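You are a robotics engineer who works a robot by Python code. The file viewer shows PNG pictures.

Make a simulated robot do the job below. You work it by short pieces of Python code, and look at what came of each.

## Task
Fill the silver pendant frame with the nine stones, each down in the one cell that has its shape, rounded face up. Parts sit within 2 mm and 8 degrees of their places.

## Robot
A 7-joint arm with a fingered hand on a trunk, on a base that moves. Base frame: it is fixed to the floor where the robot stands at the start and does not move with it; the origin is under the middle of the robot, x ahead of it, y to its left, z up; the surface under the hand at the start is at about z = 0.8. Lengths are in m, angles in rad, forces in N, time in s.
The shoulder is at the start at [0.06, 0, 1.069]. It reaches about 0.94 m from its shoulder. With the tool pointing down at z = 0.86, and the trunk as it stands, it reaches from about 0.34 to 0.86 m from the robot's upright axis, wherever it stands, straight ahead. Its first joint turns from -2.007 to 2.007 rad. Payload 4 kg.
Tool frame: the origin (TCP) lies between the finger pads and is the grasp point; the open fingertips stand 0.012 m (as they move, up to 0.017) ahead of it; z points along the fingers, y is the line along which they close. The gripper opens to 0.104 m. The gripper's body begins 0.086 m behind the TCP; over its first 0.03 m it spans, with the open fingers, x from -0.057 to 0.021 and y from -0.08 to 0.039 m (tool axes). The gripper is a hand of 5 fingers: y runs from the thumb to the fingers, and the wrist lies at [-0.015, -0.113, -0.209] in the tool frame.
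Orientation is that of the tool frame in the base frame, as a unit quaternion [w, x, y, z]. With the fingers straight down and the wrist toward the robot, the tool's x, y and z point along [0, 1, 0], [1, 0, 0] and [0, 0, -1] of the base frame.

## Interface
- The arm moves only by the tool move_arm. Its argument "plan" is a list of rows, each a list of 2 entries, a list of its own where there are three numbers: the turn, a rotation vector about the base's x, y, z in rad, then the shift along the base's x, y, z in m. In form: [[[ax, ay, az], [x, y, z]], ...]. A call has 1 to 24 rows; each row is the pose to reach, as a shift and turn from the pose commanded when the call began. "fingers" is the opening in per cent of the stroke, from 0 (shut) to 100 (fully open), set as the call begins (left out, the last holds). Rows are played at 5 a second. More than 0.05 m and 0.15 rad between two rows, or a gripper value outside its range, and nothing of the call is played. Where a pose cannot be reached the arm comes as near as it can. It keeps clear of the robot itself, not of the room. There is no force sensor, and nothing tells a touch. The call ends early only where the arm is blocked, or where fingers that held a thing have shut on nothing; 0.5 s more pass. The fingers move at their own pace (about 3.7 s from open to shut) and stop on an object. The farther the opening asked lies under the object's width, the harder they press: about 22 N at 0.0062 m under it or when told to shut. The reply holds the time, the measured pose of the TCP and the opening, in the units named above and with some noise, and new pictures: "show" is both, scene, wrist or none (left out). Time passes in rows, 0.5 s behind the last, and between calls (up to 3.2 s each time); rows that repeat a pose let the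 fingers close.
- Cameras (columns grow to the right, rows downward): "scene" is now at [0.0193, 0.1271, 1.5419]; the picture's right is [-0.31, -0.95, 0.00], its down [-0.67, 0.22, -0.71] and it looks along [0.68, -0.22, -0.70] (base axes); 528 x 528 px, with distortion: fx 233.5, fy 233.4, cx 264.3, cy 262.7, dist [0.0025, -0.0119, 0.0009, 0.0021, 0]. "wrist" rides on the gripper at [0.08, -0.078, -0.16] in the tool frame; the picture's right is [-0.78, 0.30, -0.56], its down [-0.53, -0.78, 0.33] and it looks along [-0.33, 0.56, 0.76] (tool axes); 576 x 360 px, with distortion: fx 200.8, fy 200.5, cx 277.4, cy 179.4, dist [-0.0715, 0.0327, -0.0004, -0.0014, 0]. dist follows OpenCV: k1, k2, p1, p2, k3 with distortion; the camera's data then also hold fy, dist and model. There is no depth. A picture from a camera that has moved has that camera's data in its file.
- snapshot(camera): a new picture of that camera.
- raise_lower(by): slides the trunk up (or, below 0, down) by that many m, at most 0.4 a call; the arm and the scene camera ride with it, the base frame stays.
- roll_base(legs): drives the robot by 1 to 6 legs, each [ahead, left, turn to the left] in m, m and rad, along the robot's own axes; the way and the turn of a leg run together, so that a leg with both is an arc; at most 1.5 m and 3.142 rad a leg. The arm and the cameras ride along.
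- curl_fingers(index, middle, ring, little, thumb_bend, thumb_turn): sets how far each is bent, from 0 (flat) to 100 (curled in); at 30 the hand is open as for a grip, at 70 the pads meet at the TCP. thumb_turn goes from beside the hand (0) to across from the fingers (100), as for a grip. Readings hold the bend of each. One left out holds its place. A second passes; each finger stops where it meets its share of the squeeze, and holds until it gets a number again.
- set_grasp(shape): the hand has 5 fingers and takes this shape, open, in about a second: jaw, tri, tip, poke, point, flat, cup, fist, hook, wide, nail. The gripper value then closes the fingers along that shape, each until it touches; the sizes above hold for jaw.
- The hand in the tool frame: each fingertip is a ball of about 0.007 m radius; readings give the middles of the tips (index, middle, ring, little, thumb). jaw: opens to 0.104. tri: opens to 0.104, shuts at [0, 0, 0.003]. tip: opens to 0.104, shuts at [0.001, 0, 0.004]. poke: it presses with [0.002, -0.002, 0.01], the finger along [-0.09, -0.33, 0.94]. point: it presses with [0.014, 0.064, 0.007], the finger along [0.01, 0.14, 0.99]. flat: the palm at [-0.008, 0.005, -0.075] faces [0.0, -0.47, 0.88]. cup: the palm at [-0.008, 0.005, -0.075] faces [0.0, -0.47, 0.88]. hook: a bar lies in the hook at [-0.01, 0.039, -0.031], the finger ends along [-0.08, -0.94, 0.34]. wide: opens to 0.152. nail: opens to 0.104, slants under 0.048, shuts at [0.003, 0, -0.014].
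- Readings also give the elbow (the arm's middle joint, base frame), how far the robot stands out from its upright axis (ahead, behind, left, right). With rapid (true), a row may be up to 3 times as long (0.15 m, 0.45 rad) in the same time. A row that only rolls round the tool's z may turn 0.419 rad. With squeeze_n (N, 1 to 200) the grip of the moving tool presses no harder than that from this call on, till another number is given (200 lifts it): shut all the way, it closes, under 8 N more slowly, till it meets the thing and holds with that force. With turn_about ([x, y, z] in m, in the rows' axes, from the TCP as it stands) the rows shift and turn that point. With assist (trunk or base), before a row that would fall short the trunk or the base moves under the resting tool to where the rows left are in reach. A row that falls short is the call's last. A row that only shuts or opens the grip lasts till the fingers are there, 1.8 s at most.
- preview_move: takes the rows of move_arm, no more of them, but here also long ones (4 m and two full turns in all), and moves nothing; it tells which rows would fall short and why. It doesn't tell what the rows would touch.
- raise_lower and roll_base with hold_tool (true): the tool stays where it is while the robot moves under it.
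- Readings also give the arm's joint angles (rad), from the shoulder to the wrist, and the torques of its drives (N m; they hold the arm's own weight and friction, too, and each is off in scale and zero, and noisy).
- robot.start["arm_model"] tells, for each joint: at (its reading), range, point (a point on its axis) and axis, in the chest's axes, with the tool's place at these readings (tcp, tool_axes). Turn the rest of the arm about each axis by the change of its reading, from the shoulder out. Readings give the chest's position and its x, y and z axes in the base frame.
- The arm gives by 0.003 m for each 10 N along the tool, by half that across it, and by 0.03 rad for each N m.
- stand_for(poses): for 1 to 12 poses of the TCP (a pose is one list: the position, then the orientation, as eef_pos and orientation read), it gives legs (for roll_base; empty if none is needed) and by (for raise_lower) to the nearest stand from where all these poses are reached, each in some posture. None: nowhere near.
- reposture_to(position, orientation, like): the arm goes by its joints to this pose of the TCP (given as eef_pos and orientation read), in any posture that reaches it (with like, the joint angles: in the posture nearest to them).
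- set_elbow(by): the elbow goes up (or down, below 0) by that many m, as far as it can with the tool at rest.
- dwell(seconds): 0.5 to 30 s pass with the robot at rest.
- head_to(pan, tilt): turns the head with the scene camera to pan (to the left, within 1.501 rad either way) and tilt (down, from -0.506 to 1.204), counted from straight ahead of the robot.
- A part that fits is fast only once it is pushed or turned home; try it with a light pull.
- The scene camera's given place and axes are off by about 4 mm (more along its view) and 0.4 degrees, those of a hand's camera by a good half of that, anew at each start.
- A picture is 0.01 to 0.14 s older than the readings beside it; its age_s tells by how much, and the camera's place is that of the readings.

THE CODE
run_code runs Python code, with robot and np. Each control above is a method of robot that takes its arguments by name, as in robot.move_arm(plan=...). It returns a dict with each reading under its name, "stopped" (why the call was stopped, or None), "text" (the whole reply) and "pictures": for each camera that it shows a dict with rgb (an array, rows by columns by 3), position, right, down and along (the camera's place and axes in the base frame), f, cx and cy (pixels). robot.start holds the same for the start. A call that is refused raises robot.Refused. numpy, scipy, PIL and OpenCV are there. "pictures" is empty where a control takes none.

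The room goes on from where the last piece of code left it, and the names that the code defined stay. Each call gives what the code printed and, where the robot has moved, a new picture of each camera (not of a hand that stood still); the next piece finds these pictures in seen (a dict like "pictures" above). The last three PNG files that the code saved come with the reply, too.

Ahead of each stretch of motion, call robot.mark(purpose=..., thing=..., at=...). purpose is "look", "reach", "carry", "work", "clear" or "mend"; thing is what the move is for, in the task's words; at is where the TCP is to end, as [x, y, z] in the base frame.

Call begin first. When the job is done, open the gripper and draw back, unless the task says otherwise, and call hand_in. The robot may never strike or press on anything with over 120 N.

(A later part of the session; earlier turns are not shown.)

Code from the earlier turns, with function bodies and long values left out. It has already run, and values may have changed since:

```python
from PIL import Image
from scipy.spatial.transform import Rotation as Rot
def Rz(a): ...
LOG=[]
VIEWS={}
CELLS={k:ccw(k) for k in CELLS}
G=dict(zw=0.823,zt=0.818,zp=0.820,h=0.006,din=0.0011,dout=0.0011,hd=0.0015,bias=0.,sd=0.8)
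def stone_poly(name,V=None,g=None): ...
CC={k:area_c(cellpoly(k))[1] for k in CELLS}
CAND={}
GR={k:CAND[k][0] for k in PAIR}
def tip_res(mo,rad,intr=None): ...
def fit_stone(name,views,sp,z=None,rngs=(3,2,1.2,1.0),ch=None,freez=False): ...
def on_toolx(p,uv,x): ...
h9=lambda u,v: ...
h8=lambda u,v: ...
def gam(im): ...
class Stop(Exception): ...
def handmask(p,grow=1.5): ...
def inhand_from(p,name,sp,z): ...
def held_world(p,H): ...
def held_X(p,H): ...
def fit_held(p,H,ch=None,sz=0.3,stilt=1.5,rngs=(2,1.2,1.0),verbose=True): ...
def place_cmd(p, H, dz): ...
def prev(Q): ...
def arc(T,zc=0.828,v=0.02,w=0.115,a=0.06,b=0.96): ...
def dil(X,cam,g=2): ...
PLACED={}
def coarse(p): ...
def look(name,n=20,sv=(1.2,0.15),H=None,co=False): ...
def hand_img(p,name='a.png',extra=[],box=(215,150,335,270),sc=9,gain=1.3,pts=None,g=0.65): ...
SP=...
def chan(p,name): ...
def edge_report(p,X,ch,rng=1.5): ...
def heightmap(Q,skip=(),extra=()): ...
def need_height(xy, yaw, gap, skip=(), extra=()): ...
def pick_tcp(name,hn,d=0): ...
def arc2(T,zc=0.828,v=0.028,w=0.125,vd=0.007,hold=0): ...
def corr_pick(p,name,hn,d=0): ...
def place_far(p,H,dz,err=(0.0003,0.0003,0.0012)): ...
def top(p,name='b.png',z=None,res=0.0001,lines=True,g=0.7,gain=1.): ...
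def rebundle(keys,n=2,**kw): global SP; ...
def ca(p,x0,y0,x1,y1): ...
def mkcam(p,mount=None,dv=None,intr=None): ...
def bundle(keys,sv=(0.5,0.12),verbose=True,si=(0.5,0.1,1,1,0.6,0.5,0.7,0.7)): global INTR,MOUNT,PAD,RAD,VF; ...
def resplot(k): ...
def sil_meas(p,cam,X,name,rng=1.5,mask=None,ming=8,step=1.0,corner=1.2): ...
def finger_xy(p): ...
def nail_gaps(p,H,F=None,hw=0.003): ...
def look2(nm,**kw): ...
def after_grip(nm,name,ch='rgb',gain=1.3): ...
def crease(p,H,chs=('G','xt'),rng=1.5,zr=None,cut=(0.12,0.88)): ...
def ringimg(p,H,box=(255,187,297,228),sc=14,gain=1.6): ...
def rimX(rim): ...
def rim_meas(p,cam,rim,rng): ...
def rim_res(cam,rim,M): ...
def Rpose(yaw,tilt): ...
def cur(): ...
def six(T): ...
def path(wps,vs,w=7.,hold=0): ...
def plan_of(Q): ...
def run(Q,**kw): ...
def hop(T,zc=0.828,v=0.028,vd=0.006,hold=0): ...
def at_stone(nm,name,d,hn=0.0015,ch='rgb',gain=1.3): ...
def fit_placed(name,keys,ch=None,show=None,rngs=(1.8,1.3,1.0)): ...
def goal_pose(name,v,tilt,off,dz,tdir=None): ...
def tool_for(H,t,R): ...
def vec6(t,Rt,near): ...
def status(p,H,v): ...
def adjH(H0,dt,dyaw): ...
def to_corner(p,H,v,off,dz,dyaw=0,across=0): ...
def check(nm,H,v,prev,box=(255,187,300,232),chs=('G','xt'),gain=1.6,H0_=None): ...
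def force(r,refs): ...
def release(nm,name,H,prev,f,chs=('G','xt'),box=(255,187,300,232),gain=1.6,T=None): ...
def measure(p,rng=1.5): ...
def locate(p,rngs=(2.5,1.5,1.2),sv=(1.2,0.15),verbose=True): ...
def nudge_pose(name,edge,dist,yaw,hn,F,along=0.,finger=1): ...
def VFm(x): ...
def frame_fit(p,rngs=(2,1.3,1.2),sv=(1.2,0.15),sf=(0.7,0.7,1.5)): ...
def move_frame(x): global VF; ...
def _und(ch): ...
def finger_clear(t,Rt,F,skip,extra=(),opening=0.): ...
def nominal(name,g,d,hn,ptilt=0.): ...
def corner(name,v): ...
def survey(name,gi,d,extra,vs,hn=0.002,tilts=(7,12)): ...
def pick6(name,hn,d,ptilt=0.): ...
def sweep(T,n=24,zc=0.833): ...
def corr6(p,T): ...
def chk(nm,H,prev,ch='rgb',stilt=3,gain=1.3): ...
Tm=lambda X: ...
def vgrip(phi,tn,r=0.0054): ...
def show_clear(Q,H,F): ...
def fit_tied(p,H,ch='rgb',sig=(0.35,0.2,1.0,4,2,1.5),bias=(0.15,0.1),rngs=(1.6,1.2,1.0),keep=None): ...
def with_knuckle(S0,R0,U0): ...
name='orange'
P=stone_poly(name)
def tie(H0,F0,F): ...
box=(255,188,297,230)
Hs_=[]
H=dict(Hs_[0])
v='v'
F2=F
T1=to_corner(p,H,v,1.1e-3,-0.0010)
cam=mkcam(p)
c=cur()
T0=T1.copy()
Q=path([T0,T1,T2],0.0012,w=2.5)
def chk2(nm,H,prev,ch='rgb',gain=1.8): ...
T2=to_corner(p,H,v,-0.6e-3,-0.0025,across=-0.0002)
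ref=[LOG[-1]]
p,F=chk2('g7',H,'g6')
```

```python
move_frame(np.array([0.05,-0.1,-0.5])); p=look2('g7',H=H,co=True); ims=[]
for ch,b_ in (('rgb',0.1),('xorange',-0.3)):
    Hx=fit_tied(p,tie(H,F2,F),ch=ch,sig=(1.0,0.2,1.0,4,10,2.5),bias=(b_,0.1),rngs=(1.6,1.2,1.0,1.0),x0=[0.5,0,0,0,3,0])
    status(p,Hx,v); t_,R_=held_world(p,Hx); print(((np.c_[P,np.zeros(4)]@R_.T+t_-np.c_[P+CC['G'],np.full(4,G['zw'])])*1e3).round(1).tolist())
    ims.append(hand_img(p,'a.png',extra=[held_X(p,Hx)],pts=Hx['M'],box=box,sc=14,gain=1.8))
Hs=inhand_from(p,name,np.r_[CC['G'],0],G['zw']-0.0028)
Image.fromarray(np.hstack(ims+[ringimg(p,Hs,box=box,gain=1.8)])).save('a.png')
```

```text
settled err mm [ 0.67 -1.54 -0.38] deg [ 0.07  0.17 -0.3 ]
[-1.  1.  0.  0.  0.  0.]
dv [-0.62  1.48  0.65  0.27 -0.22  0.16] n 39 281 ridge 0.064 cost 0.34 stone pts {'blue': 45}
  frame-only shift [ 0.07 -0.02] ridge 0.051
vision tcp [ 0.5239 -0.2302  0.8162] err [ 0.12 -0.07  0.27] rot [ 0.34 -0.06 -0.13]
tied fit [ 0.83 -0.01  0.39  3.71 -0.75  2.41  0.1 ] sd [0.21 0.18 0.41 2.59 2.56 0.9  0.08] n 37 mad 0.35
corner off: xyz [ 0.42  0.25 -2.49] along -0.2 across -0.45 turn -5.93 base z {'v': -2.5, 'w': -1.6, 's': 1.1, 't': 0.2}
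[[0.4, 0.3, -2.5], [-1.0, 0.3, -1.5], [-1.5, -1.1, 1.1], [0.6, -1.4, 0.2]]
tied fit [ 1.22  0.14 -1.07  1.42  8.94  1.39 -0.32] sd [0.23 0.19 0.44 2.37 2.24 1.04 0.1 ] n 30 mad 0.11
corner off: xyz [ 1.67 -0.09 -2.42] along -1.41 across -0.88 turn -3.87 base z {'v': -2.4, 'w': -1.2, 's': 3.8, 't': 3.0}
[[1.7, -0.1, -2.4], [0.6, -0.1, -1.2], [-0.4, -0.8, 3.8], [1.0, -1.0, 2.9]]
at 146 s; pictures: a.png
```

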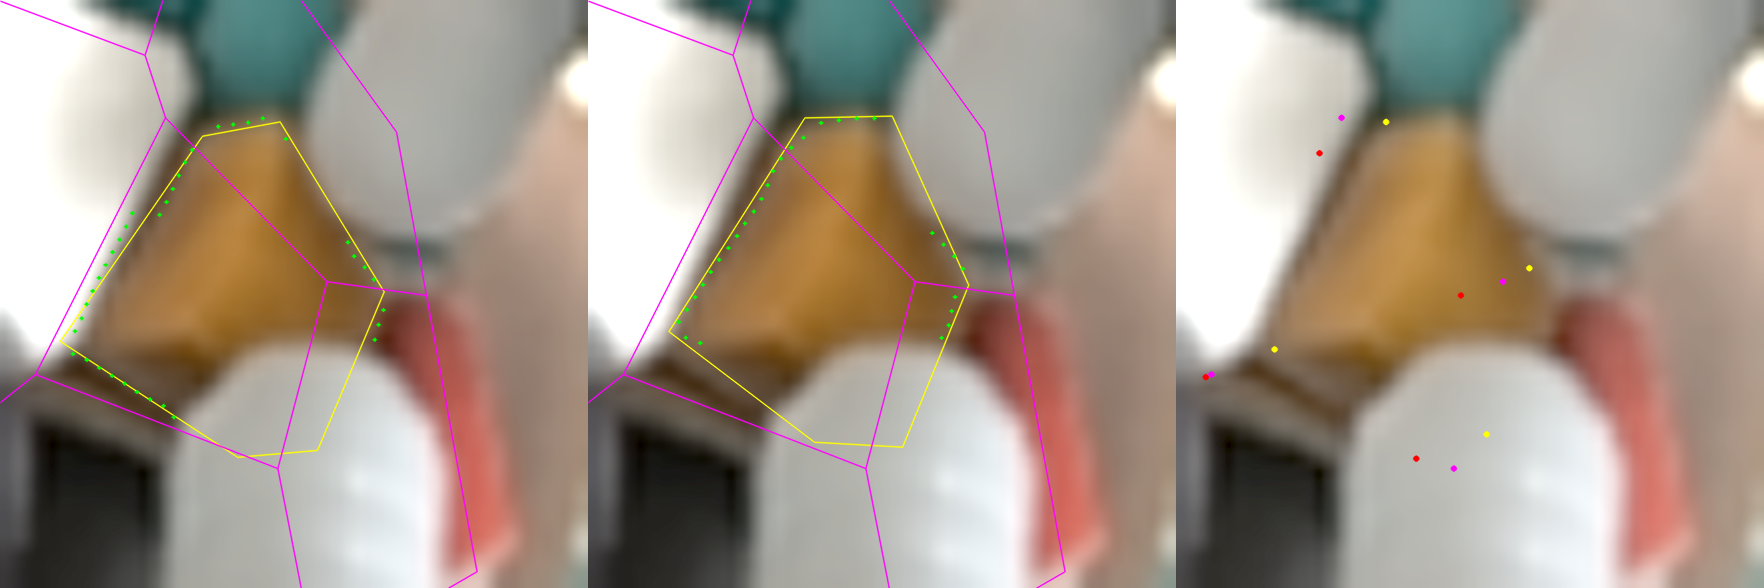

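```python
ref=[LOG[-1]]
r=run(path([cur()+[0.0003,0.0007,-0.0002,0,0,0]],0.0008))
p,F=chk2('g8',H,'g7'); ims=[]
for ch,b_ in (('rgb',0.1),('xorange',-0.3)):
    Hx=fit_tied(p,tie(H,F2,F),ch=ch,sig=(1.0,0.2,1.0,4,10,2.5),bias=(b_,0.1),rngs=(1.6,1.2,1.0,1.0),x0=[0.5,0,0,0,3,0])
    status(p,Hx,v); t_,R_=held_world(p,Hx); print(((np.c_[P,np.zeros(4)]@R_.T+t_-np.c_[P+CC['G'],np.full(4,G['zw'])])*1e3).round(1).tolist())
```

```text
t 146.1 stopped None pos [0.5234, -0.2309, 0.8163] err mm [-0.7 -1.5  0.5] rot err deg [ 0.04  0.26 -0.38] w 0.0114
  bend [73.0, 100.0, 100.0, 100.0, 50.0, 100.0] tips [[0.0035, 0.0131, -0.0142], [-0.0069, -0.0023, -0.0577], [-0.0249, -0.0048, -0.0639], [-0.0368, -0.0062, -0.0691], [0.0027, -0.0128, -0.0148]] 
  q [-0.604, 1.468, -1.299, 1.651, 0.82, 0.714, 0.822] tau [-0.46, -15.79, -7.86, -1.1, -0.3, -0.34, 0.1] chest [0.001, 0.0022, 1.0689] base [-0.0001, -0.0015, 0.005]
settled err mm [ 0.81 -1.92 -0.35] deg [ 0.06  0.17 -0.33]
[-1.  1.  0.  0.  0.  0.]
dv [-0.76  1.5   0.73  0.28 -0.26  0.14] n 39 279 ridge 0.048 cost 0.3 stone pts {'blue': 44}
  frame-only shift [ 0.03 -0.05] ridge 0.044
vision tcp [ 0.5241 -0.2299  0.8161] err [ 0.08 -0.47  0.38] rot [ 0.34 -0.09 -0.19]
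[[3.45, 12.62], [3.51, -12.46]]
corner off: xyz [-0.98 -0.27 -2.42] along 0.64 across 0.78 turn -0.57 base z {'v': -2.4, 'w': -0.8, 's': 2.1, 't': 0.2}
frame shift at pin mm, turn deg [-0.14  0.22  0.15] dv [-0.87  1.49  0.71  0.27 -0.32  0.14] n 39 ridge 0.032 cost 0.29
[-1.   0.1  0.8]
rgb n-20: k=10 off=-0.51 ang=2.3 sd=0.39 | n-116: k=10 off=-0.07 ang=-9.3 sd=0.26 | n150: k=15 off=0.55 ang=4.6 sd=0.10 | n35: k=12 off=0.05 ang=3.2 sd=0.50
rgb n-20: k=9 off=-0.01 ang=4.1 sd=0.51 | n-116: k=9 off=-0.39 ang=-7.3 sd=0.22 | n150: k=16 off=0.42 ang=1.0 sd=0.57 | n35: k=12 off=-0.11 ang=1.5 sd=0.65
[2.7, 3.2] [1.9, 5.1]
tied fit [0.68 0.   0.25 2.87 0.19 1.82 0.09] sd [0.21 0.18 0.41 2.57 2.52 0.92 0.08] n 37 mad 0.34
corner off: xyz [ 0.55  0.3  -2.6 ] along -0.27 across -0.56 turn -5.17 base z {'v': -2.6, 'w': -1.5, 's': 1.4, 't': 0.4}
[[0.5, 0.3, -2.6], [-0.7, 0.3, -1.5], [-1.2, -0.8, 1.4], [0.6, -1.1, 0.3]]
tied fit [ 1.01  0.1  -0.88 -0.47  9.71  0.51 -0.3 ] sd [0.24 0.19 0.51 2.95 2.25 1.44 0.1 ] n 29 mad 0.14
corner off: xyz [ 1.69 -0.21 -2.93] along -1.5 across -0.8 turn -2.59 base z {'v': -2.9, 'w': -1.3, 's': 4.0, 't': 2.5}
[[1.7, -0.2, -2.9], [0.8, -0.1, -1.3], [-0.3, -0.4, 4.0], [0.9, -0.6, 2.5]]
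at 146 s; pictures: scene, wrist, a.png
```

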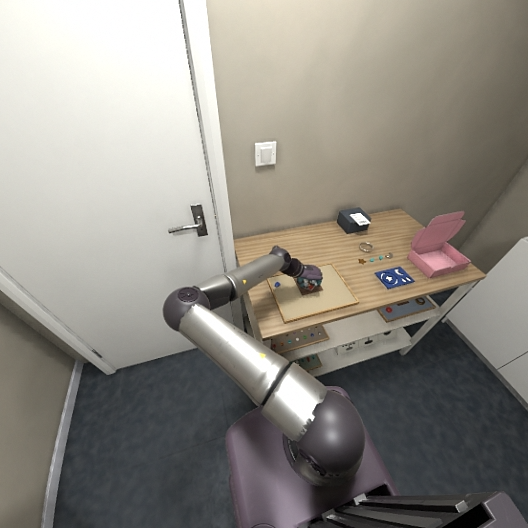

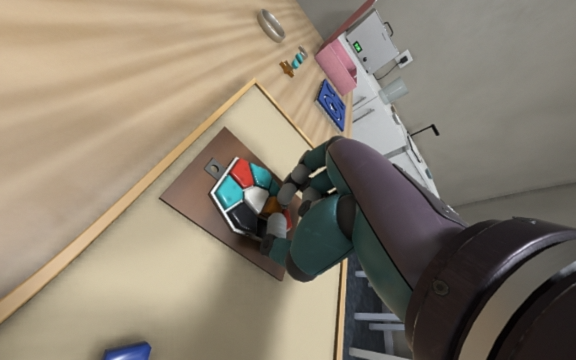

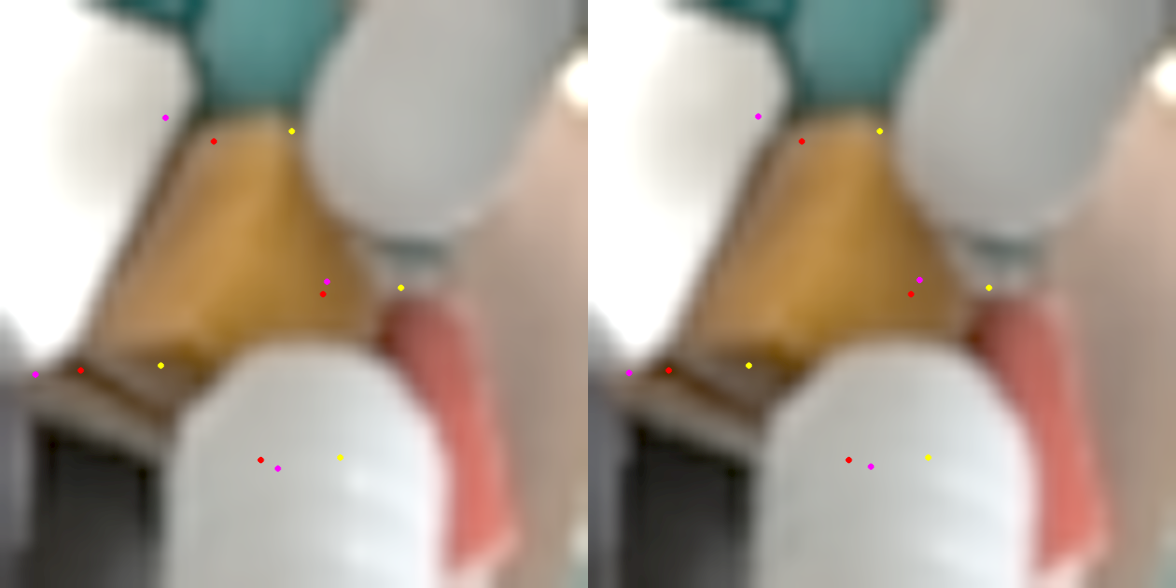

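```python
ref=[LOG[-1]]; move_frame(np.array([-0.12,0.2,0.15]))
r=run(path([cur()+[0,0,-0.0013,0,0,0]],0.0007))
p,F=chk2('g9',H,'g8'); ims=[]
for ch,b_ in (('rgb',0.1),('xorange',-0.3)):
    Hx=fit_tied(p,tie(H,F2,F),ch=ch,sig=(1.0,0.2,1.0,4,10,2.5),bias=(b_,0.1),rngs=(1.6,1.2,1.0,1.0),x0=[0.5,0,0,0,-3,0])
    status(p,Hx,v); t_,R_=held_world(p,Hx); print(((np.c_[P,np.zeros(4)]@R_.T+t_-np.c_[P+CC['G'],np.full(4,G['zw'])])*1e3).round(1).tolist())
```

```text
t 146.7 stopped None pos [0.5247, -0.2306, 0.8161] err mm [ 0.6 -1.2  1.6] rot err deg [ 0.04  0.26 -0.38] w 0.0114
  bend [73.0, 100.0, 100.0, 100.0, 50.0, 100.0] tips [[0.0035, 0.0131, -0.0142], [-0.0069, -0.0023, -0.0577], [-0.0249, -0.0048, -0.0639], [-0.0368, -0.0062, -0.0691], [0.0027, -0.0128, -0.0148]] 
  q [-0.604, 1.468, -1.299, 1.651, 0.82, 0.714, 0.824] tau [-1.06, -16.33, -7.51, -0.74, -0.23, -0.36, 0.06] chest [0.0009, 0.0022, 1.0689] base [-0.0001, -0.0015, 0.005]
settled err mm [ 0.51 -1.5   1.16] deg [-0.01  0.1  -0.25]
[-0.5  0.5  0.   0.   0.   0. ]
dv [-0.34  1.29  0.46  0.31 -0.32  0.1 ] n 39 281 ridge 0.033 cost 0.29 stone pts {'blue': 49}
  frame-only shift [-0.03 -0.09] ridge 0.031
vision tcp [ 0.5242 -0.2297  0.8161] err [ 0.15 -0.3   1.62] rot [ 0.3  -0.22 -0.16]
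[[3.45, 12.63], [3.31, -12.39]]
corner off: xyz [-0.79 -0.15 -2.49] along 0.56 across 0.58 turn -0.54 base z {'v': -2.5, 'w': -0.9, 's': 2.1, 't': 0.2}
frame shift at pin mm, turn deg [ 0.11  0.15 -0.06] dv [-0.27  1.31  0.42  0.31 -0.29  0.1 ] n 39 ridge 0.024 cost 0.27
[ 0.  -0.7 -0.2]
rgb n-20: k=9 off=-0.02 ang=3.9 sd=0.50 | n-116: k=9 off=-0.02 ang=-3.6 sd=0.65 | n150: k=15 off=0.35 ang=2.5 sd=0.48 | n35: k=12 off=-0.11 ang=1.3 sd=0.65
rgb n-20: k=9 off=0.07 ang=3.2 sd=0.56 | n-116: k=10 off=0.11 ang=1.6 sd=0.31 | n150: k=17 off=0.51 ang=-2.8 sd=0.59 | n35: k=12 off=-0.11 ang=-2.0 sd=0.58
[2.7, 3.1] [1.9, 5.0]
tied fit [ 0.6  -0.03  0.37  2.95  0.44  1.8   0.14] sd [0.21 0.18 0.42 2.54 2.5  0.92 0.09] n 36 mad 0.4
corner off: xyz [ 0.5   0.34 -2.77] along -0.22 across -0.56 turn -4.66 base z {'v': -2.8, 'w': -1.7, 's': 1.3, 't': 0.3}
[[0.5, 0.3, -2.8], [-0.7, 0.4, -1.7], [-1.1, -0.7, 1.3], [0.5, -0.9, 0.3]]
tied fit [ 1.01  0.12 -1.11  0.93  9.73  1.49 -0.31] sd [0.23 0.19 0.46 2.45 2.19 1.13 0.1 ] n 29 mad 0.14
corner off: xyz [ 1.85  0.09 -2.63] along -1.46 across -1.13 turn -3.35 base z {'v': -2.6, 'w': -1.3, 's': 4.0, 't': 3.0}
[[1.8, 0.1, -2.6], [0.8, 0.1, -1.3], [-0.2, -0.4, 4.0], [1.1, -0.6, 2.9]]
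at 147 s; pictures: scene, wrist, a.png
```

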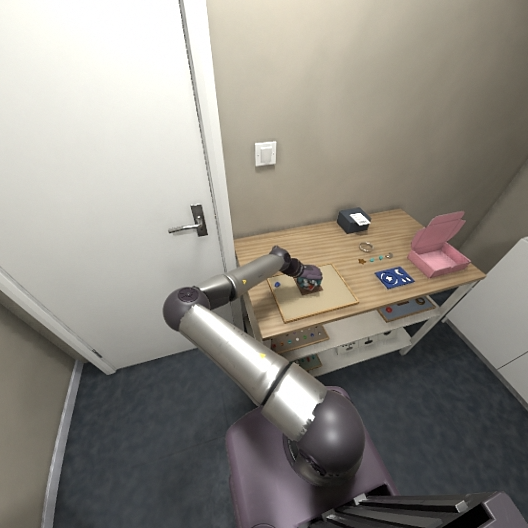

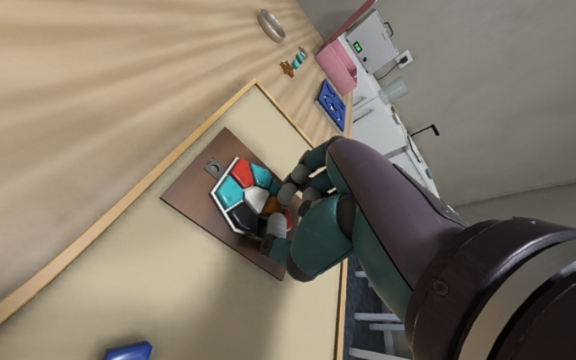

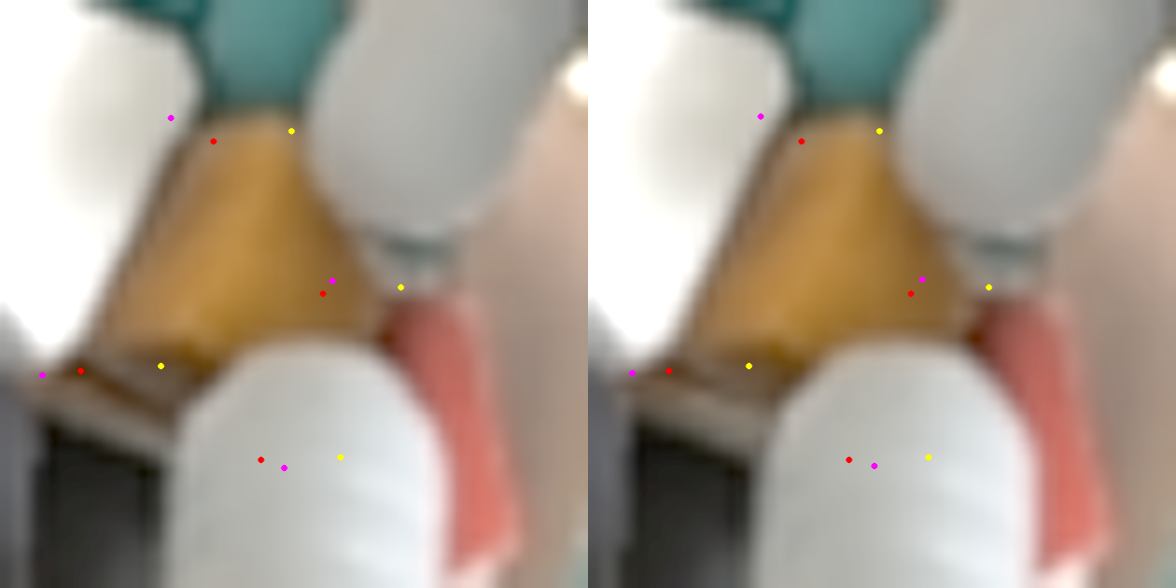

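```python
cam=mkcam(p); Hc=Hx
def rolled(ang,shift):
    Rr=Rot.from_rotvec(np.radians(ang)*-cam['Rt'][:,1]).as_matrix(); piv=cam['t']+cam['Rt']@np.array([0.0035,0,-0.0058])
    return piv+Rr@(cam['t']-piv)+np.array(shift)*1e-3,Rr@cam['Rt']
for ang,sh in ((10,(0,0,-0.8)),(13,(0.2,0,-1.0)),(16,(0.3,0,-1.3))):
    tt,Rt=rolled(ang,sh); Xb=(np.c_[P,np.zeros(4)]@Hc['R'].T+Hc['t'])@Rt.T+tt
    print(ang,((vec6(tt,Rt,-85)-vec6(cam['t'],cam['Rt'],-85))*[1e3,1e3,1e3,1,1,1]).round(2),finger_clear(tt,Rt,F,[name]),finger_clear(tt,Rt,F,[name],(),0.003),((Xb-np.c_[P+CC['G'],np.full(4,G['zw'])])*1e3).round(1).tolist())
```

```text
10 [-8.800e-01  4.000e-02 -1.000e-02 -6.900e-01 -6.200e-01  1.001e+01] [1.2, 1.7] [0.4, 3.8] [[0.7, 0.1, -2.8], [-0.3, 0.2, -1.2], [-0.8, -0.7, 1.7], [0.8, -0.9, -0.1]]
13 [-0.91  0.06  0.06 -0.9  -0.77 13.02] [0.8, 1.3] [-0.0, 3.5] [[0.6, 0.1, -2.8], [-0.4, 0.2, -1.1], [-0.8, -0.7, 1.1], [0.8, -1.0, -0.9]]
16 [-1.03  0.08  0.03 -1.11 -0.91 16.03] [0.2, 0.8] [-0.5, 3.0] [[0.4, 0.1, -2.8], [-0.6, 0.2, -1.1], [-0.9, -0.8, 0.4], [0.7, -1.1, -1.9]]
at 147 s; pictures: none, as the robot has not moved
```

```python
tt,Rt=rolled(11,(0.1,0.2,-0.9)); piv=tt+Rt@np.array([0.0035,0,-0.0058]); Rr=Rz(np.radians(2.8)); tt=piv+Rr@(tt-piv); Rt=Rr@Rt
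T=cur()+vec6(tt,Rt,-85)-vec6(cam['t'],cam['Rt'],-85)+[0,0,0.0011,0,0,0]; print((T-cur())*[1e3,1e3,1e3,1,1,1])
robot.mark(purpose='carry',thing='orange stone',at=T[:3].tolist())
ref=[LOG[-1]]
r=run(path([T],0.001,w=2.5))
p,F=chk2('g10',Hc,'g9'); ims=[]
for ch,b_ in (('rgb',0.1),('xorange',-0.3)):
    Hx=fit_tied(p,tie(H,F2,F),ch=ch,sig=(1.0,0.2,1.0,4,10,2.5),bias=(b_,0.1),rngs=(1.6,1.2,1.0,1.0),x0=[1,0,-0.7,0,8,1])
    status(p,Hx,v); t_,R_=held_world(p,Hx); print(((np.c_[P,np.zeros(4)]@R_.T+t_-np.c_[P+CC['G'],np.full(4,G['zw'])])*1e3).round(1).tolist())
```

```text
[-7.99578370e-01  5.43921723e-04  1.07892703e+00  2.04257887e+00
 -1.48164530e+00  1.05588424e+01]
t 148.1 stopped None pos [0.5245, -0.2301, 0.8171] err mm [ 1.2 -0.7  1.6] rot err deg [-0.09 -0.22 -0.  ] w 0.0119
  bend [73.0, 100.0, 100.0, 100.0, 50.0, 100.0] tips [[0.0035, 0.0131, -0.0142], [-0.0069, -0.0023, -0.0577], [-0.0249, -0.0048, -0.0639], [-0.0368, -0.0062, -0.0691], [0.003, -0.0118, -0.0155]] 
  q [-0.578, 1.524, -1.333, 1.534, 0.717, 0.869, 0.799] tau [0.66, -16.43, -8.02, -0.94, -0.48, -0.36, 0.12] chest [0.0009, 0.0024, 1.069] base [-0.0001, -0.0015, 0.005]
settled err mm [ 0.59 -0.98  2.04] deg [-0.17 -0.12 -0.03]
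[-0.5  1.   0.   0.   0.   0. ]
dv [ 0.41  1.08 -0.66  0.32 -0.31  0.29] n 6 222 ridge 0.108 cost 0.39 stone pts {'blue': 28}
vision tcp [ 0.5243 -0.2293  0.8169] err [1.   0.09 1.38] rot [ 0.15 -0.43  0.26]
[[3.55, 13.4], [3.56, -12.16]]
corner off: xyz [ 1.33  0.44 -1.96] along -0.84 across -1.13 turn -0.86 base z {'v': -2.0, 'w': -0.4, 's': 2.4, 't': 0.5}
frame shift at pin mm, turn deg [ 0.42  0.19 -0.02] dv [ 0.41  1.11 -0.67  0.32 -0.31  0.26] n 11 ridge 0.024 cost 0.33
[ 0.3  1.6 -0.3]
rgb n-22: k=11 off=0.10 ang=-4.6 sd=0.88 | n-127: k=11 off=0.66 ang=0.7 sd=0.70 | n148: k=16 off=0.54 ang=-2.9 sd=0.45 | n24: k=11 off=-0.67 ang=3.7 sd=0.47
rgb n-22: k=10 off=0.46 ang=4.1 sd=0.31 | n-127: k=7 off=0.95 ang=-0.1 sd=0.43 | n148: k=16 off=-0.56 ang=6.1 sd=0.13 | n24: k=11 off=-0.80 ang=2.8 sd=0.32
[2.2, 2.3] [1.4, 4.4]
tied fit [-0.52 -0.12  1.01  0.81  9.68 -3.31  0.13] sd [0.28 0.18 0.45 2.63 3.03 1.13 0.09] n 30 mad 0.16
corner off: xyz [-0.94 -0.83 -3.37] along 0.29 across 1.22 turn 3.48 base z {'v': -3.4, 'w': -2.0, 's': 0.6, 't': -1.0}
[[-0.9, -0.8, -3.4], [-0.3, -0.7, -1.9], [-0.4, 0.3, 0.6], [-1.5, 0.3, -1.0]]
tied fit [ 0.31  0.13 -1.72 -1.06 17.7  -0.77 -0.29] sd [0.27 0.19 0.51 3.11 2.28 1.72 0.1 ] n 25 mad 0.12
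corner off: xyz [ 1.56 -0.5  -2.23] along -1.56 across -0.49 turn 2.13 base z {'v': -2.2, 'w': -0.4, 's': 4.2, 't': 2.4}
[[1.6, -0.5, -2.2], [1.7, -0.4, -0.4], [1.0, 0.4, 4.3], [0.6, 0.4, 2.3]]
at 148 s; pictures: scene, wrist, a.png
```

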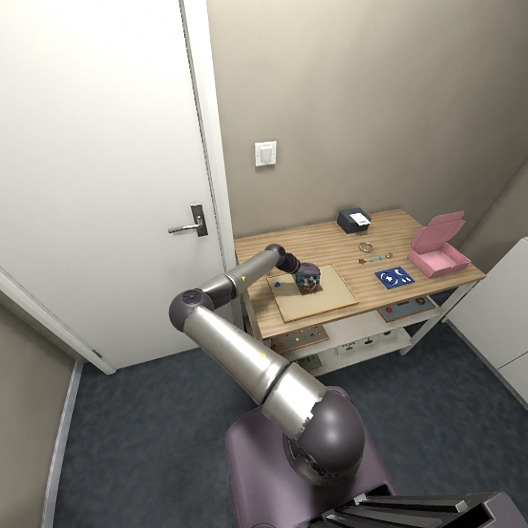

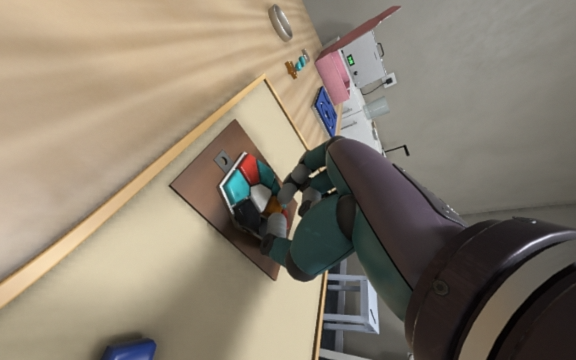

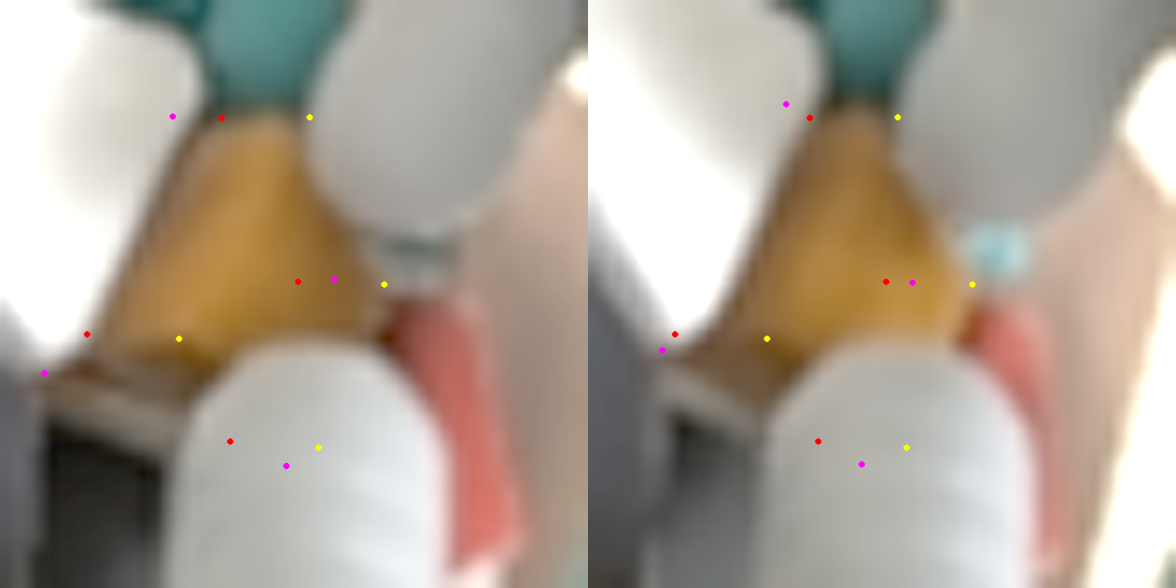

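```python
ref=[LOG[-1]]
r=run(path([cur()+[-0.0011,0,-0.0006,0,0,0]],0.0007))
p,F=chk2('g11',Hc,'g10')
Hs=inhand_from(p,name,np.r_[CC['G'],0],G['zw']-0.0028)
Image.fromarray(np.hstack([ringimg(VIEWS['g10'],Hc,box=box,gain=1.6),ringimg(p,Hc,box=box,gain=1.6),ringimg(p,Hs,box=box,gain=1.6)])).save('a.png')
```

```text
t 148.9 stopped None pos [0.5245, -0.2302, 0.817] err mm [ 2.3 -0.8  2.1] rot err deg [-0.21 -0.11  0.  ] w 0.0119
  bend [73.0, 100.0, 100.0, 100.0, 50.0, 100.0] tips [[0.0035, 0.0131, -0.0142], [-0.0069, -0.0023, -0.0577], [-0.0249, -0.0048, -0.0639], [-0.0368, -0.0062, -0.0691], [0.0031, -0.0122, -0.0151]] 
  q [-0.578, 1.524, -1.333, 1.534, 0.716, 0.867, 0.799] tau [-0.37, -16.7, -7.26, -0.12, -0.36, -0.35, 0.12] chest [0.001, 0.0023, 1.069] base [-0.0001, -0.0015, 0.005]
settled err mm [ 1.59 -1.06  2.58] deg [-0.18 -0.14 -0.  ]
[-0.5  1.   0.   0.   0.   0. ]
dv [ 0.46  1.11 -0.67  0.33 -0.3   0.28] n 6 224 ridge 0.09 cost 0.37 stone pts {'blue': 28}
vision tcp [ 0.5242 -0.2294  0.8168] err [2.05 0.06 1.91] rot [ 0.15 -0.45  0.28]
[[3.54, 13.47], [3.58, -12.17]]
corner off: xyz [ 1.29  0.41 -2.03] along -0.82 across -1.07 turn -0.85 base z {'v': -2.0, 'w': -0.4, 's': 2.4, 't': 0.5}
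frame shift at pin mm, turn deg [ 0.49  0.06 -0.15] dv [ 0.47  1.14 -0.67  0.33 -0.3   0.25] n 9 ridge 0.03 cost 0.33
[ 0.  -0.5  0.7]
rgb n-22: k=10 off=0.46 ang=4.1 sd=0.31 | n-127: k=7 off=0.95 ang=-0.1 sd=0.43 | n148: k=16 off=-0.56 ang=6.1 sd=0.13 | n24: k=11 off=-0.80 ang=2.8 sd=0.32
rgb n-22: k=11 off=0.47 ang=4.3 sd=0.30 | n-127: k=8 off=0.83 ang=0.9 sd=0.59 | n148: k=16 off=-0.54 ang=6.2 sd=0.14 | n24: k=11 off=-0.57 ang=3.6 sd=0.65
[2.1, 2.2] [1.3, 4.4]
at 149 s; pictures: scene, wrist, a.png
```

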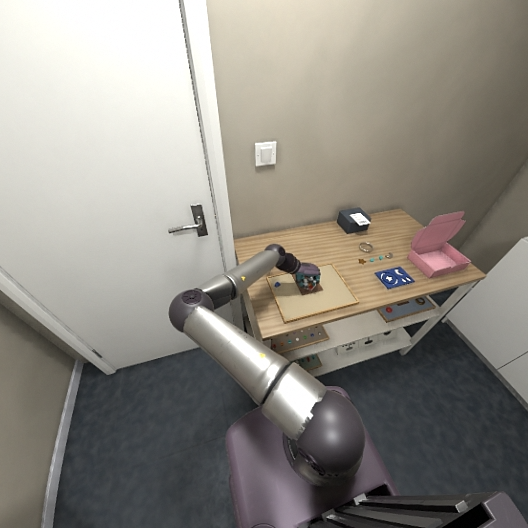

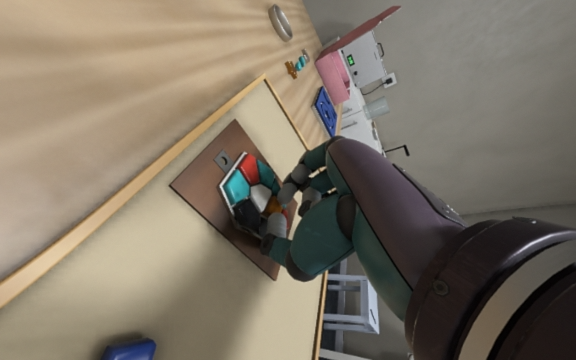

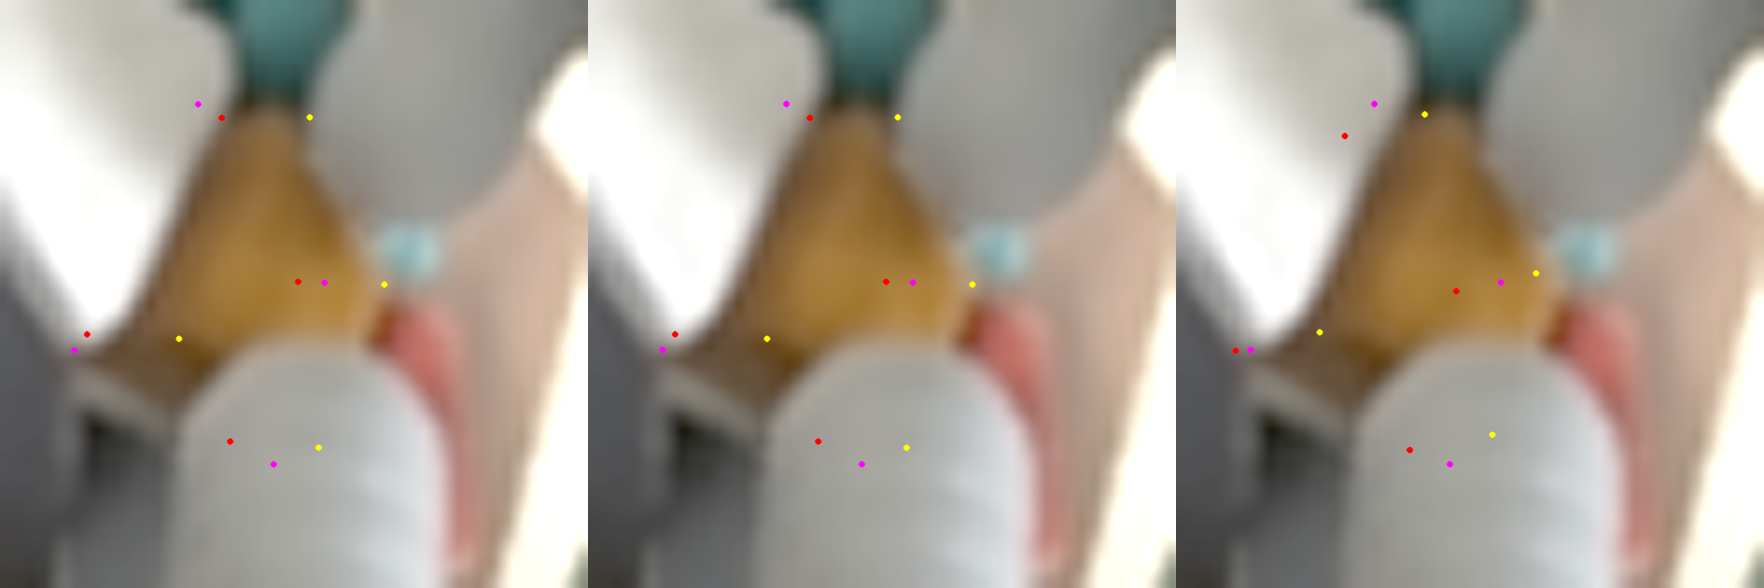

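```python
ref=[LOG[-1]]
r=run(path([cur()+[-0.0007,0.0001,0.0002,0,0,0]],0.0007))
p,F=chk2('g12',Hc,'g11')
Hs=inhand_from(p,name,np.r_[CC['G'],0],G['zw']-0.0028)
Image.fromarray(np.hstack([ringimg(VIEWS['g11'],Hc,box=box,gain=1.6),ringimg(p,Hc,box=box,gain=1.6),ringimg(p,Hs,box=box,gain=1.6)])).save('a.png')
```

```text
t 149.5 stopped None pos [0.524, -0.2301, 0.8169] err mm [ 2.5 -0.8  1.8] rot err deg [-0.2  -0.22  0.01] w 0.0116
  bend [74.0, 100.0, 100.0, 100.0, 50.0, 100.0] tips [[0.0035, 0.0131, -0.0142], [-0.0069, -0.0023, -0.0577], [-0.0249, -0.0048, -0.0639], [-0.0368, -0.0062, -0.0691], [0.0031, -0.0122, -0.0151]] 
  q [-0.579, 1.524, -1.333, 1.538, 0.716, 0.866, 0.799] tau [-0.65, -16.56, -6.96, 0.26, -0.41, 0.17, -0.07] chest [0.0011, 0.0022, 1.069] base [-0.0001, -0.0015, 0.005]
settled err mm [ 0.89 -1.62  1.26] deg [-0.26 -0.13  0.05]
[0. 1. 0. 0. 0. 0.]
dv [ 1.15  1.63  0.35  0.33 -0.35  0.29] n 5 231 ridge 0.23 cost 0.46 stone pts {'blue': 35}
vision tcp [ 0.5235 -0.2293  0.8167] err [2.04 0.01 1.61] rot [ 0.07 -0.48  0.34]
[[3.52, 13.54], [3.68, -12.13]]
corner off: xyz [ 0.57  0.46 -2.14] along -0.21 across -0.71 turn -0.78 base z {'v': -2.1, 'w': -0.5, 's': 2.3, 't': 0.3}
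frame shift at pin mm, turn deg [-0.05  0.2  -0.05] dv [ 1.17  1.72  0.38  0.34 -0.36  0.24] n 6 ridge 0.057 cost 0.35
[ 2.1 -1.9 -0.7]
rgb n-22: k=11 off=0.47 ang=4.3 sd=0.30 | n-127: k=8 off=0.83 ang=0.9 sd=0.59 | n148: k=16 off=-0.54 ang=6.2 sd=0.14 | n24: k=11 off=-0.57 ang=3.6 sd=0.65
rgb n-22: k=10 off=0.31 ang=3.6 sd=0.26 | n-127: k=9 off=1.00 ang=8.2 sd=0.21 | n148: k=16 off=-0.11 ang=5.2 sd=0.18 | n24: k=11 off=-0.85 ang=0.2 sd=0.31
[2.0, 2.1] [1.2, 4.2]
at 150 s; pictures: scene, wrist, a.png
```

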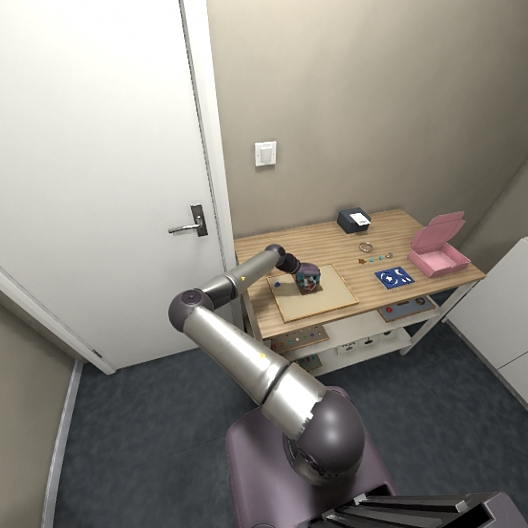

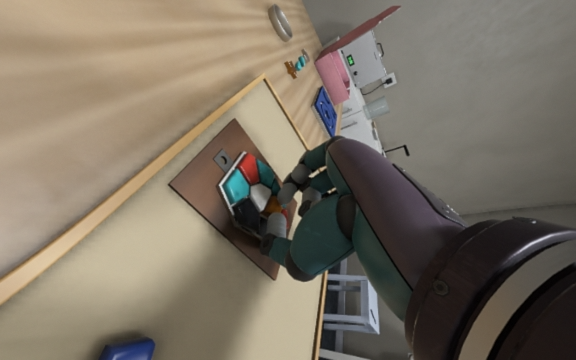

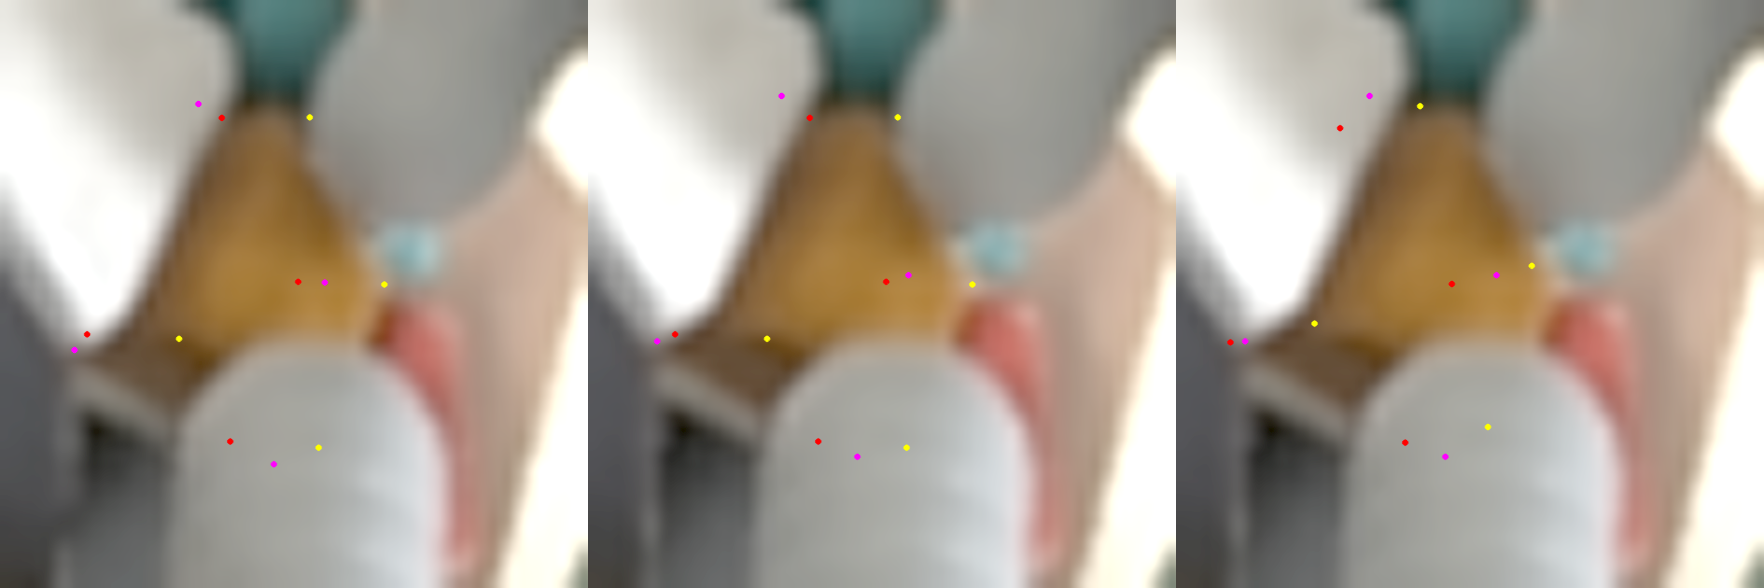

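```python
robot.mark(purpose='clear',thing='orange stone',at=cur()[:3].tolist())
p=release('g13',name,Hc,'g12',17,chs=('xorange','R'),box=box,gain=1.6)
frame_fit(p)
```

```text
t 150.4 stopped None pos [0.5218, -0.2292, 0.8169] err mm [0.3 0.1 1.8] rot err deg [-0.08 -0.1   0.1 ] w 0.0157
  bend [73.0, 100.0, 100.0, 100.0, 50.0, 100.0] tips [[0.0028, 0.0153, -0.0143], [-0.0069, -0.0023, -0.0577], [-0.0249, -0.0048, -0.0639], [-0.0368, -0.0062, -0.0691], [0.0023, -0.0152, -0.0148]] 
  q [-0.581, 1.522, -1.332, 1.541, 0.717, 0.866, 0.798] tau [0.46, -16.27, -8.08, -0.4, -0.61, -0.41, 0.07] chest [0.001, 0.0024, 1.0689] base [-0.0001, -0.0015, 0.005]
settled err mm [ 1.67 -0.27  2.82] deg [-0.2  -0.14  0.09]
[-1.  2.  0.  0.  0.  0.]
dv [-0.83  1.45 -1.51  0.34 -0.3   0.23] n 20 250 ridge 0.14 cost 0.47 stone pts {'blue': 42}
  frame-only shift [-0.11 -0.14] ridge 0.038
vision tcp [ 0.5222 -0.2283  0.8164] err [0.72 1.04 1.3 ] rot [ 0.15 -0.44  0.31]
   xorange vw: k=10 off=0.52 ang=4.1 sd=0.29 | ws: k=13 off=0.11 ang=-2.5 sd=0.08 | st: k=17 off=0.44 ang=2.8 sd=0.18 | tv: k=12 off=-0.62 ang=-17.1 sd=0.70
   R vw: k=10 off=0.56 ang=-4.2 sd=0.18 | ws: k=13 off=0.62 ang=-1.4 sd=0.04 | st: k=17 off=-0.98 ang=3.6 sd=0.15 | tv: k=12 off=-0.88 ang=-4.7 sd=0.20
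frame shift at pin mm, turn deg [0.26 0.3  0.09] dv [-0.76  1.35 -1.62  0.33 -0.26  0.27] n 24 ridge 0.034 cost 0.41
at 150 s; pictures: scene, wrist, a.png
```

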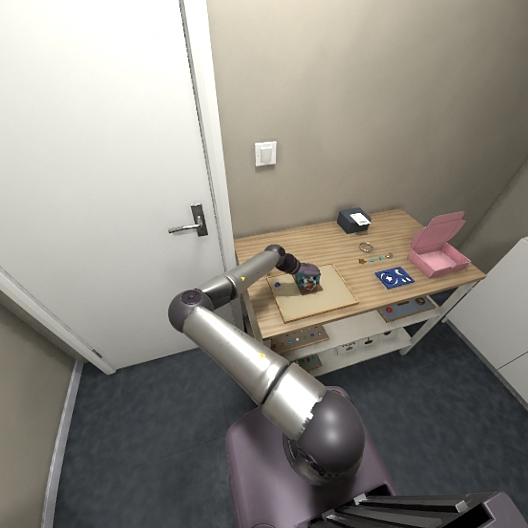

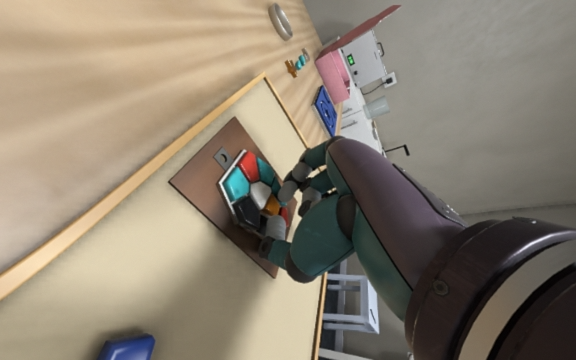

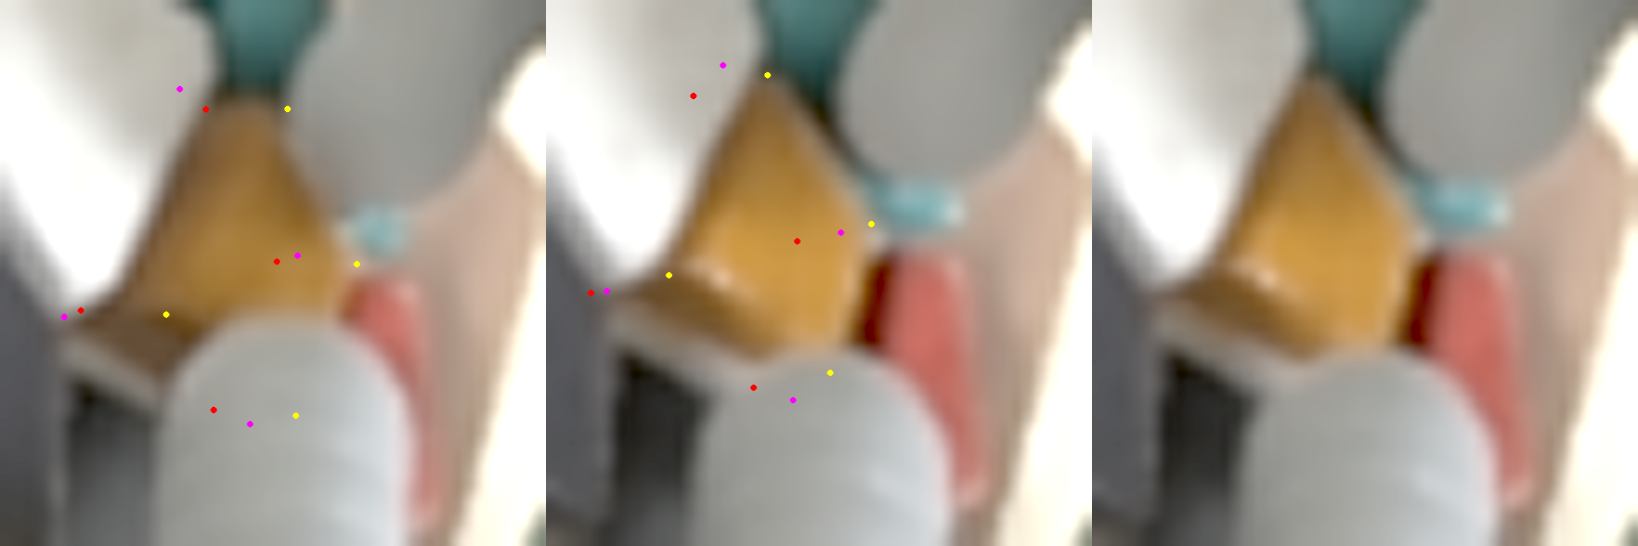

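```python
PLACED['orange']=(np.r_[CC['G'],0],G['zw']-0.0026)
name='blue'; GR[name]=CAND[name][0]; P=stone_poly(name)
fit_stone(name,[VIEWS[k] for k in('g13','g9')],SP[name],ch='xblue'); print(SP[name],CELLS['F'])
for d_ in (0,-180):
  for hn in (0.003,):
    Tp,cl=pick6(name,hn,d_,0); Hn,Fn=nominal(name,GR[name],d_,hn+0.0004,0); print(d_,Tp.round(4),cl)
    for v_,tl,td_ in (('l',9,None),('l',12,None),('l',9,75),('l',12,75),('k',9,None),('k',12,None),('kj',10,None),('kj',10,135),('j',12,None),('j',12,155)):
        t_,R_=goal_pose(name,v_,tl,0.001,-0.001,tdir=td_)
        print('   ',v_,tl,td_,[finger_clear(*tool_for(Hn,*goal_pose(name,v_,tl,o_,dz,tdir=td_)),Fn,[name],(),op) for o_,dz,op in((0.001,-0.001,0),(0,-0.0022,0),(0,-0.0022,0.0025))],((np.c_[P,np.zeros(6)]@R_.T+t_)[:,2]*1e3-G['zw']*1e3).round(1))
    Tg=vec6(*tool_for(Hn,*goal_pose(name,'l',11,0,0,tdir=72)),104+d_)
    print(Tg.round(4),robot.preview_move(plan=plan_of(np.array([cur()+[0,0,0.015,0,0,0],Tp+[0,0,0.02,0,0,0],Tp,Tg])))['text'])
```

```text
blue fit [ 571.41 -108.43  -79.24    0.  ] n [44, 34] mad 0.35 mean -0.02
[  0.57240662  -0.10852964 -87.13667987] kjvtul
0 [ 0.574  -0.1111  0.8084 16.5633  0.      0.    ] [3.0, 3.0]
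    l 9 None [[3.0, 1.3], [1.7, 0.3], [5.9, -0.3]] [ 0.3  2.3  3.   1.   0.5 -1. ]
    l 12 None [[3.1, 2.3], [1.9, 1.4], [5.9, 0.8]] [ 0.7  3.4  4.3  1.6  1.  -1. ]
    l 9 75 [[2.8, 1.6], [1.6, 0.7], [5.7, 0.0]] [-0.1  1.8  2.8  1.3  0.8 -1. ]
    l 12 75 [[2.9, 2.8], [1.6, 1.9], [5.6, 1.3]] [ 0.2  2.7  4.1  2.1  1.4 -1. ]
    k 9 None [[2.4, 1.5], [1.1, 0.7], [5.2, 0.0]] [-1.  -0.3  1.3  2.1  1.9 -0.4]
    k 12 None [[2.3, 2.7], [1.1, 1.9], [4.7, 1.2]] [-1.  -0.1  2.   3.1  2.8 -0.1]
    kj 10 None [[2.7, 0.7], [1.4, -0.3], [5.6, -1.0]] [-0.6 -1.4  0.2  2.8  2.8  1.2]
    kj 10 135 [[2.2, 1.5], [0.9, 0.5], [5.0, -0.1]] [-1.1 -0.9  0.9  2.5  2.3  0. ]
    j 12 None [[3.8, 0.9], [2.5, -0.2], [6.9, -0.8]] [ 0.6 -1.   0.3  4.   4.3  3.2]
    j 12 155 [[2.8, 1.8], [1.6, 0.7], [5.7, 0.1]] [-0.4 -1.   0.9  3.8  3.8  1.7]
[  0.5315  -0.2103   0.8165 103.7    -10.4616   3.3992] every row is in reach
fingertips at the last pose, as now bent (base frame): [[0.527, -0.194, 0.829], [0.544, -0.201, 0.873], [0.561, -0.198, 0.879], [0.574, -0.195, 0.882], [0.534, -0.223, 0.835]]
-180 [ 5.714000e-01 -1.058000e-01  8.084000e-01 -1.634367e+02  0.000000e+00
  0.000000e+00] [3.0, 3.0]
    l 9 None [[1.3, 3.1], [0.4, 1.8], [-0.2, 5.9]] [ 0.3  2.3  3.   1.   0.5 -1. ]
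    l 12 None [[2.4, 3.2], [1.5, 1.9], [0.9, 6.0]] [ 0.7  3.4  4.3  1.6  1.  -1. ]
    l 9 75 [[1.7, 2.9], [0.7, 1.6], [0.1, 5.7]] [-0.1  1.8  2.8  1.3  0.8 -1. ]
    l 12 75 [[2.9, 2.9], [2.0, 1.7], [1.3, 5.7]] [ 0.2  2.7  4.1  2.1  1.4 -1. ]
    k 9 None [[1.5, 2.3], [0.7, 1.1], [0.0, 5.2]] [-1.  -0.3  1.3  2.1  1.9 -0.4]
    k 12 None [[2.6, 2.2], [1.9, 1.0], [1.2, 5.0]] [-1.  -0.1  2.   3.1  2.8 -0.1]
    kj 10 None [[0.6, 2.6], [-0.4, 1.3], [-1.0, 5.5]] [-0.6 -1.4  0.2  2.8  2.8  1.2]
    kj 10 135 [[1.4, 2.1], [0.5, 0.9], [-0.2, 5.0]] [-1.1 -0.9  0.9  2.5  2.3  0. ]
    j 12 None [[0.8, 3.6], [-0.3, 2.4], [-0.9, 6.8]] [ 0.6 -1.   0.3  4.   4.3  3.2]
    j 12 155 [[1.7, 2.7], [0.7, 1.5], [0.0, 5.6]] [-0.4 -1.   0.9  3.8  3.8  1.7]
[  0.5261  -0.2126   0.8173 -76.3    -10.4616   3.3992] every row is in reach
fingertips at the last pose, as now bent (base frame): [[0.534, -0.224, 0.834], [0.522, -0.201, 0.874], [0.505, -0.202, 0.883], [0.494, -0.203, 0.889], [0.527, -0.195, 0.83]]
at 150 s; pictures: scene, wrist
```

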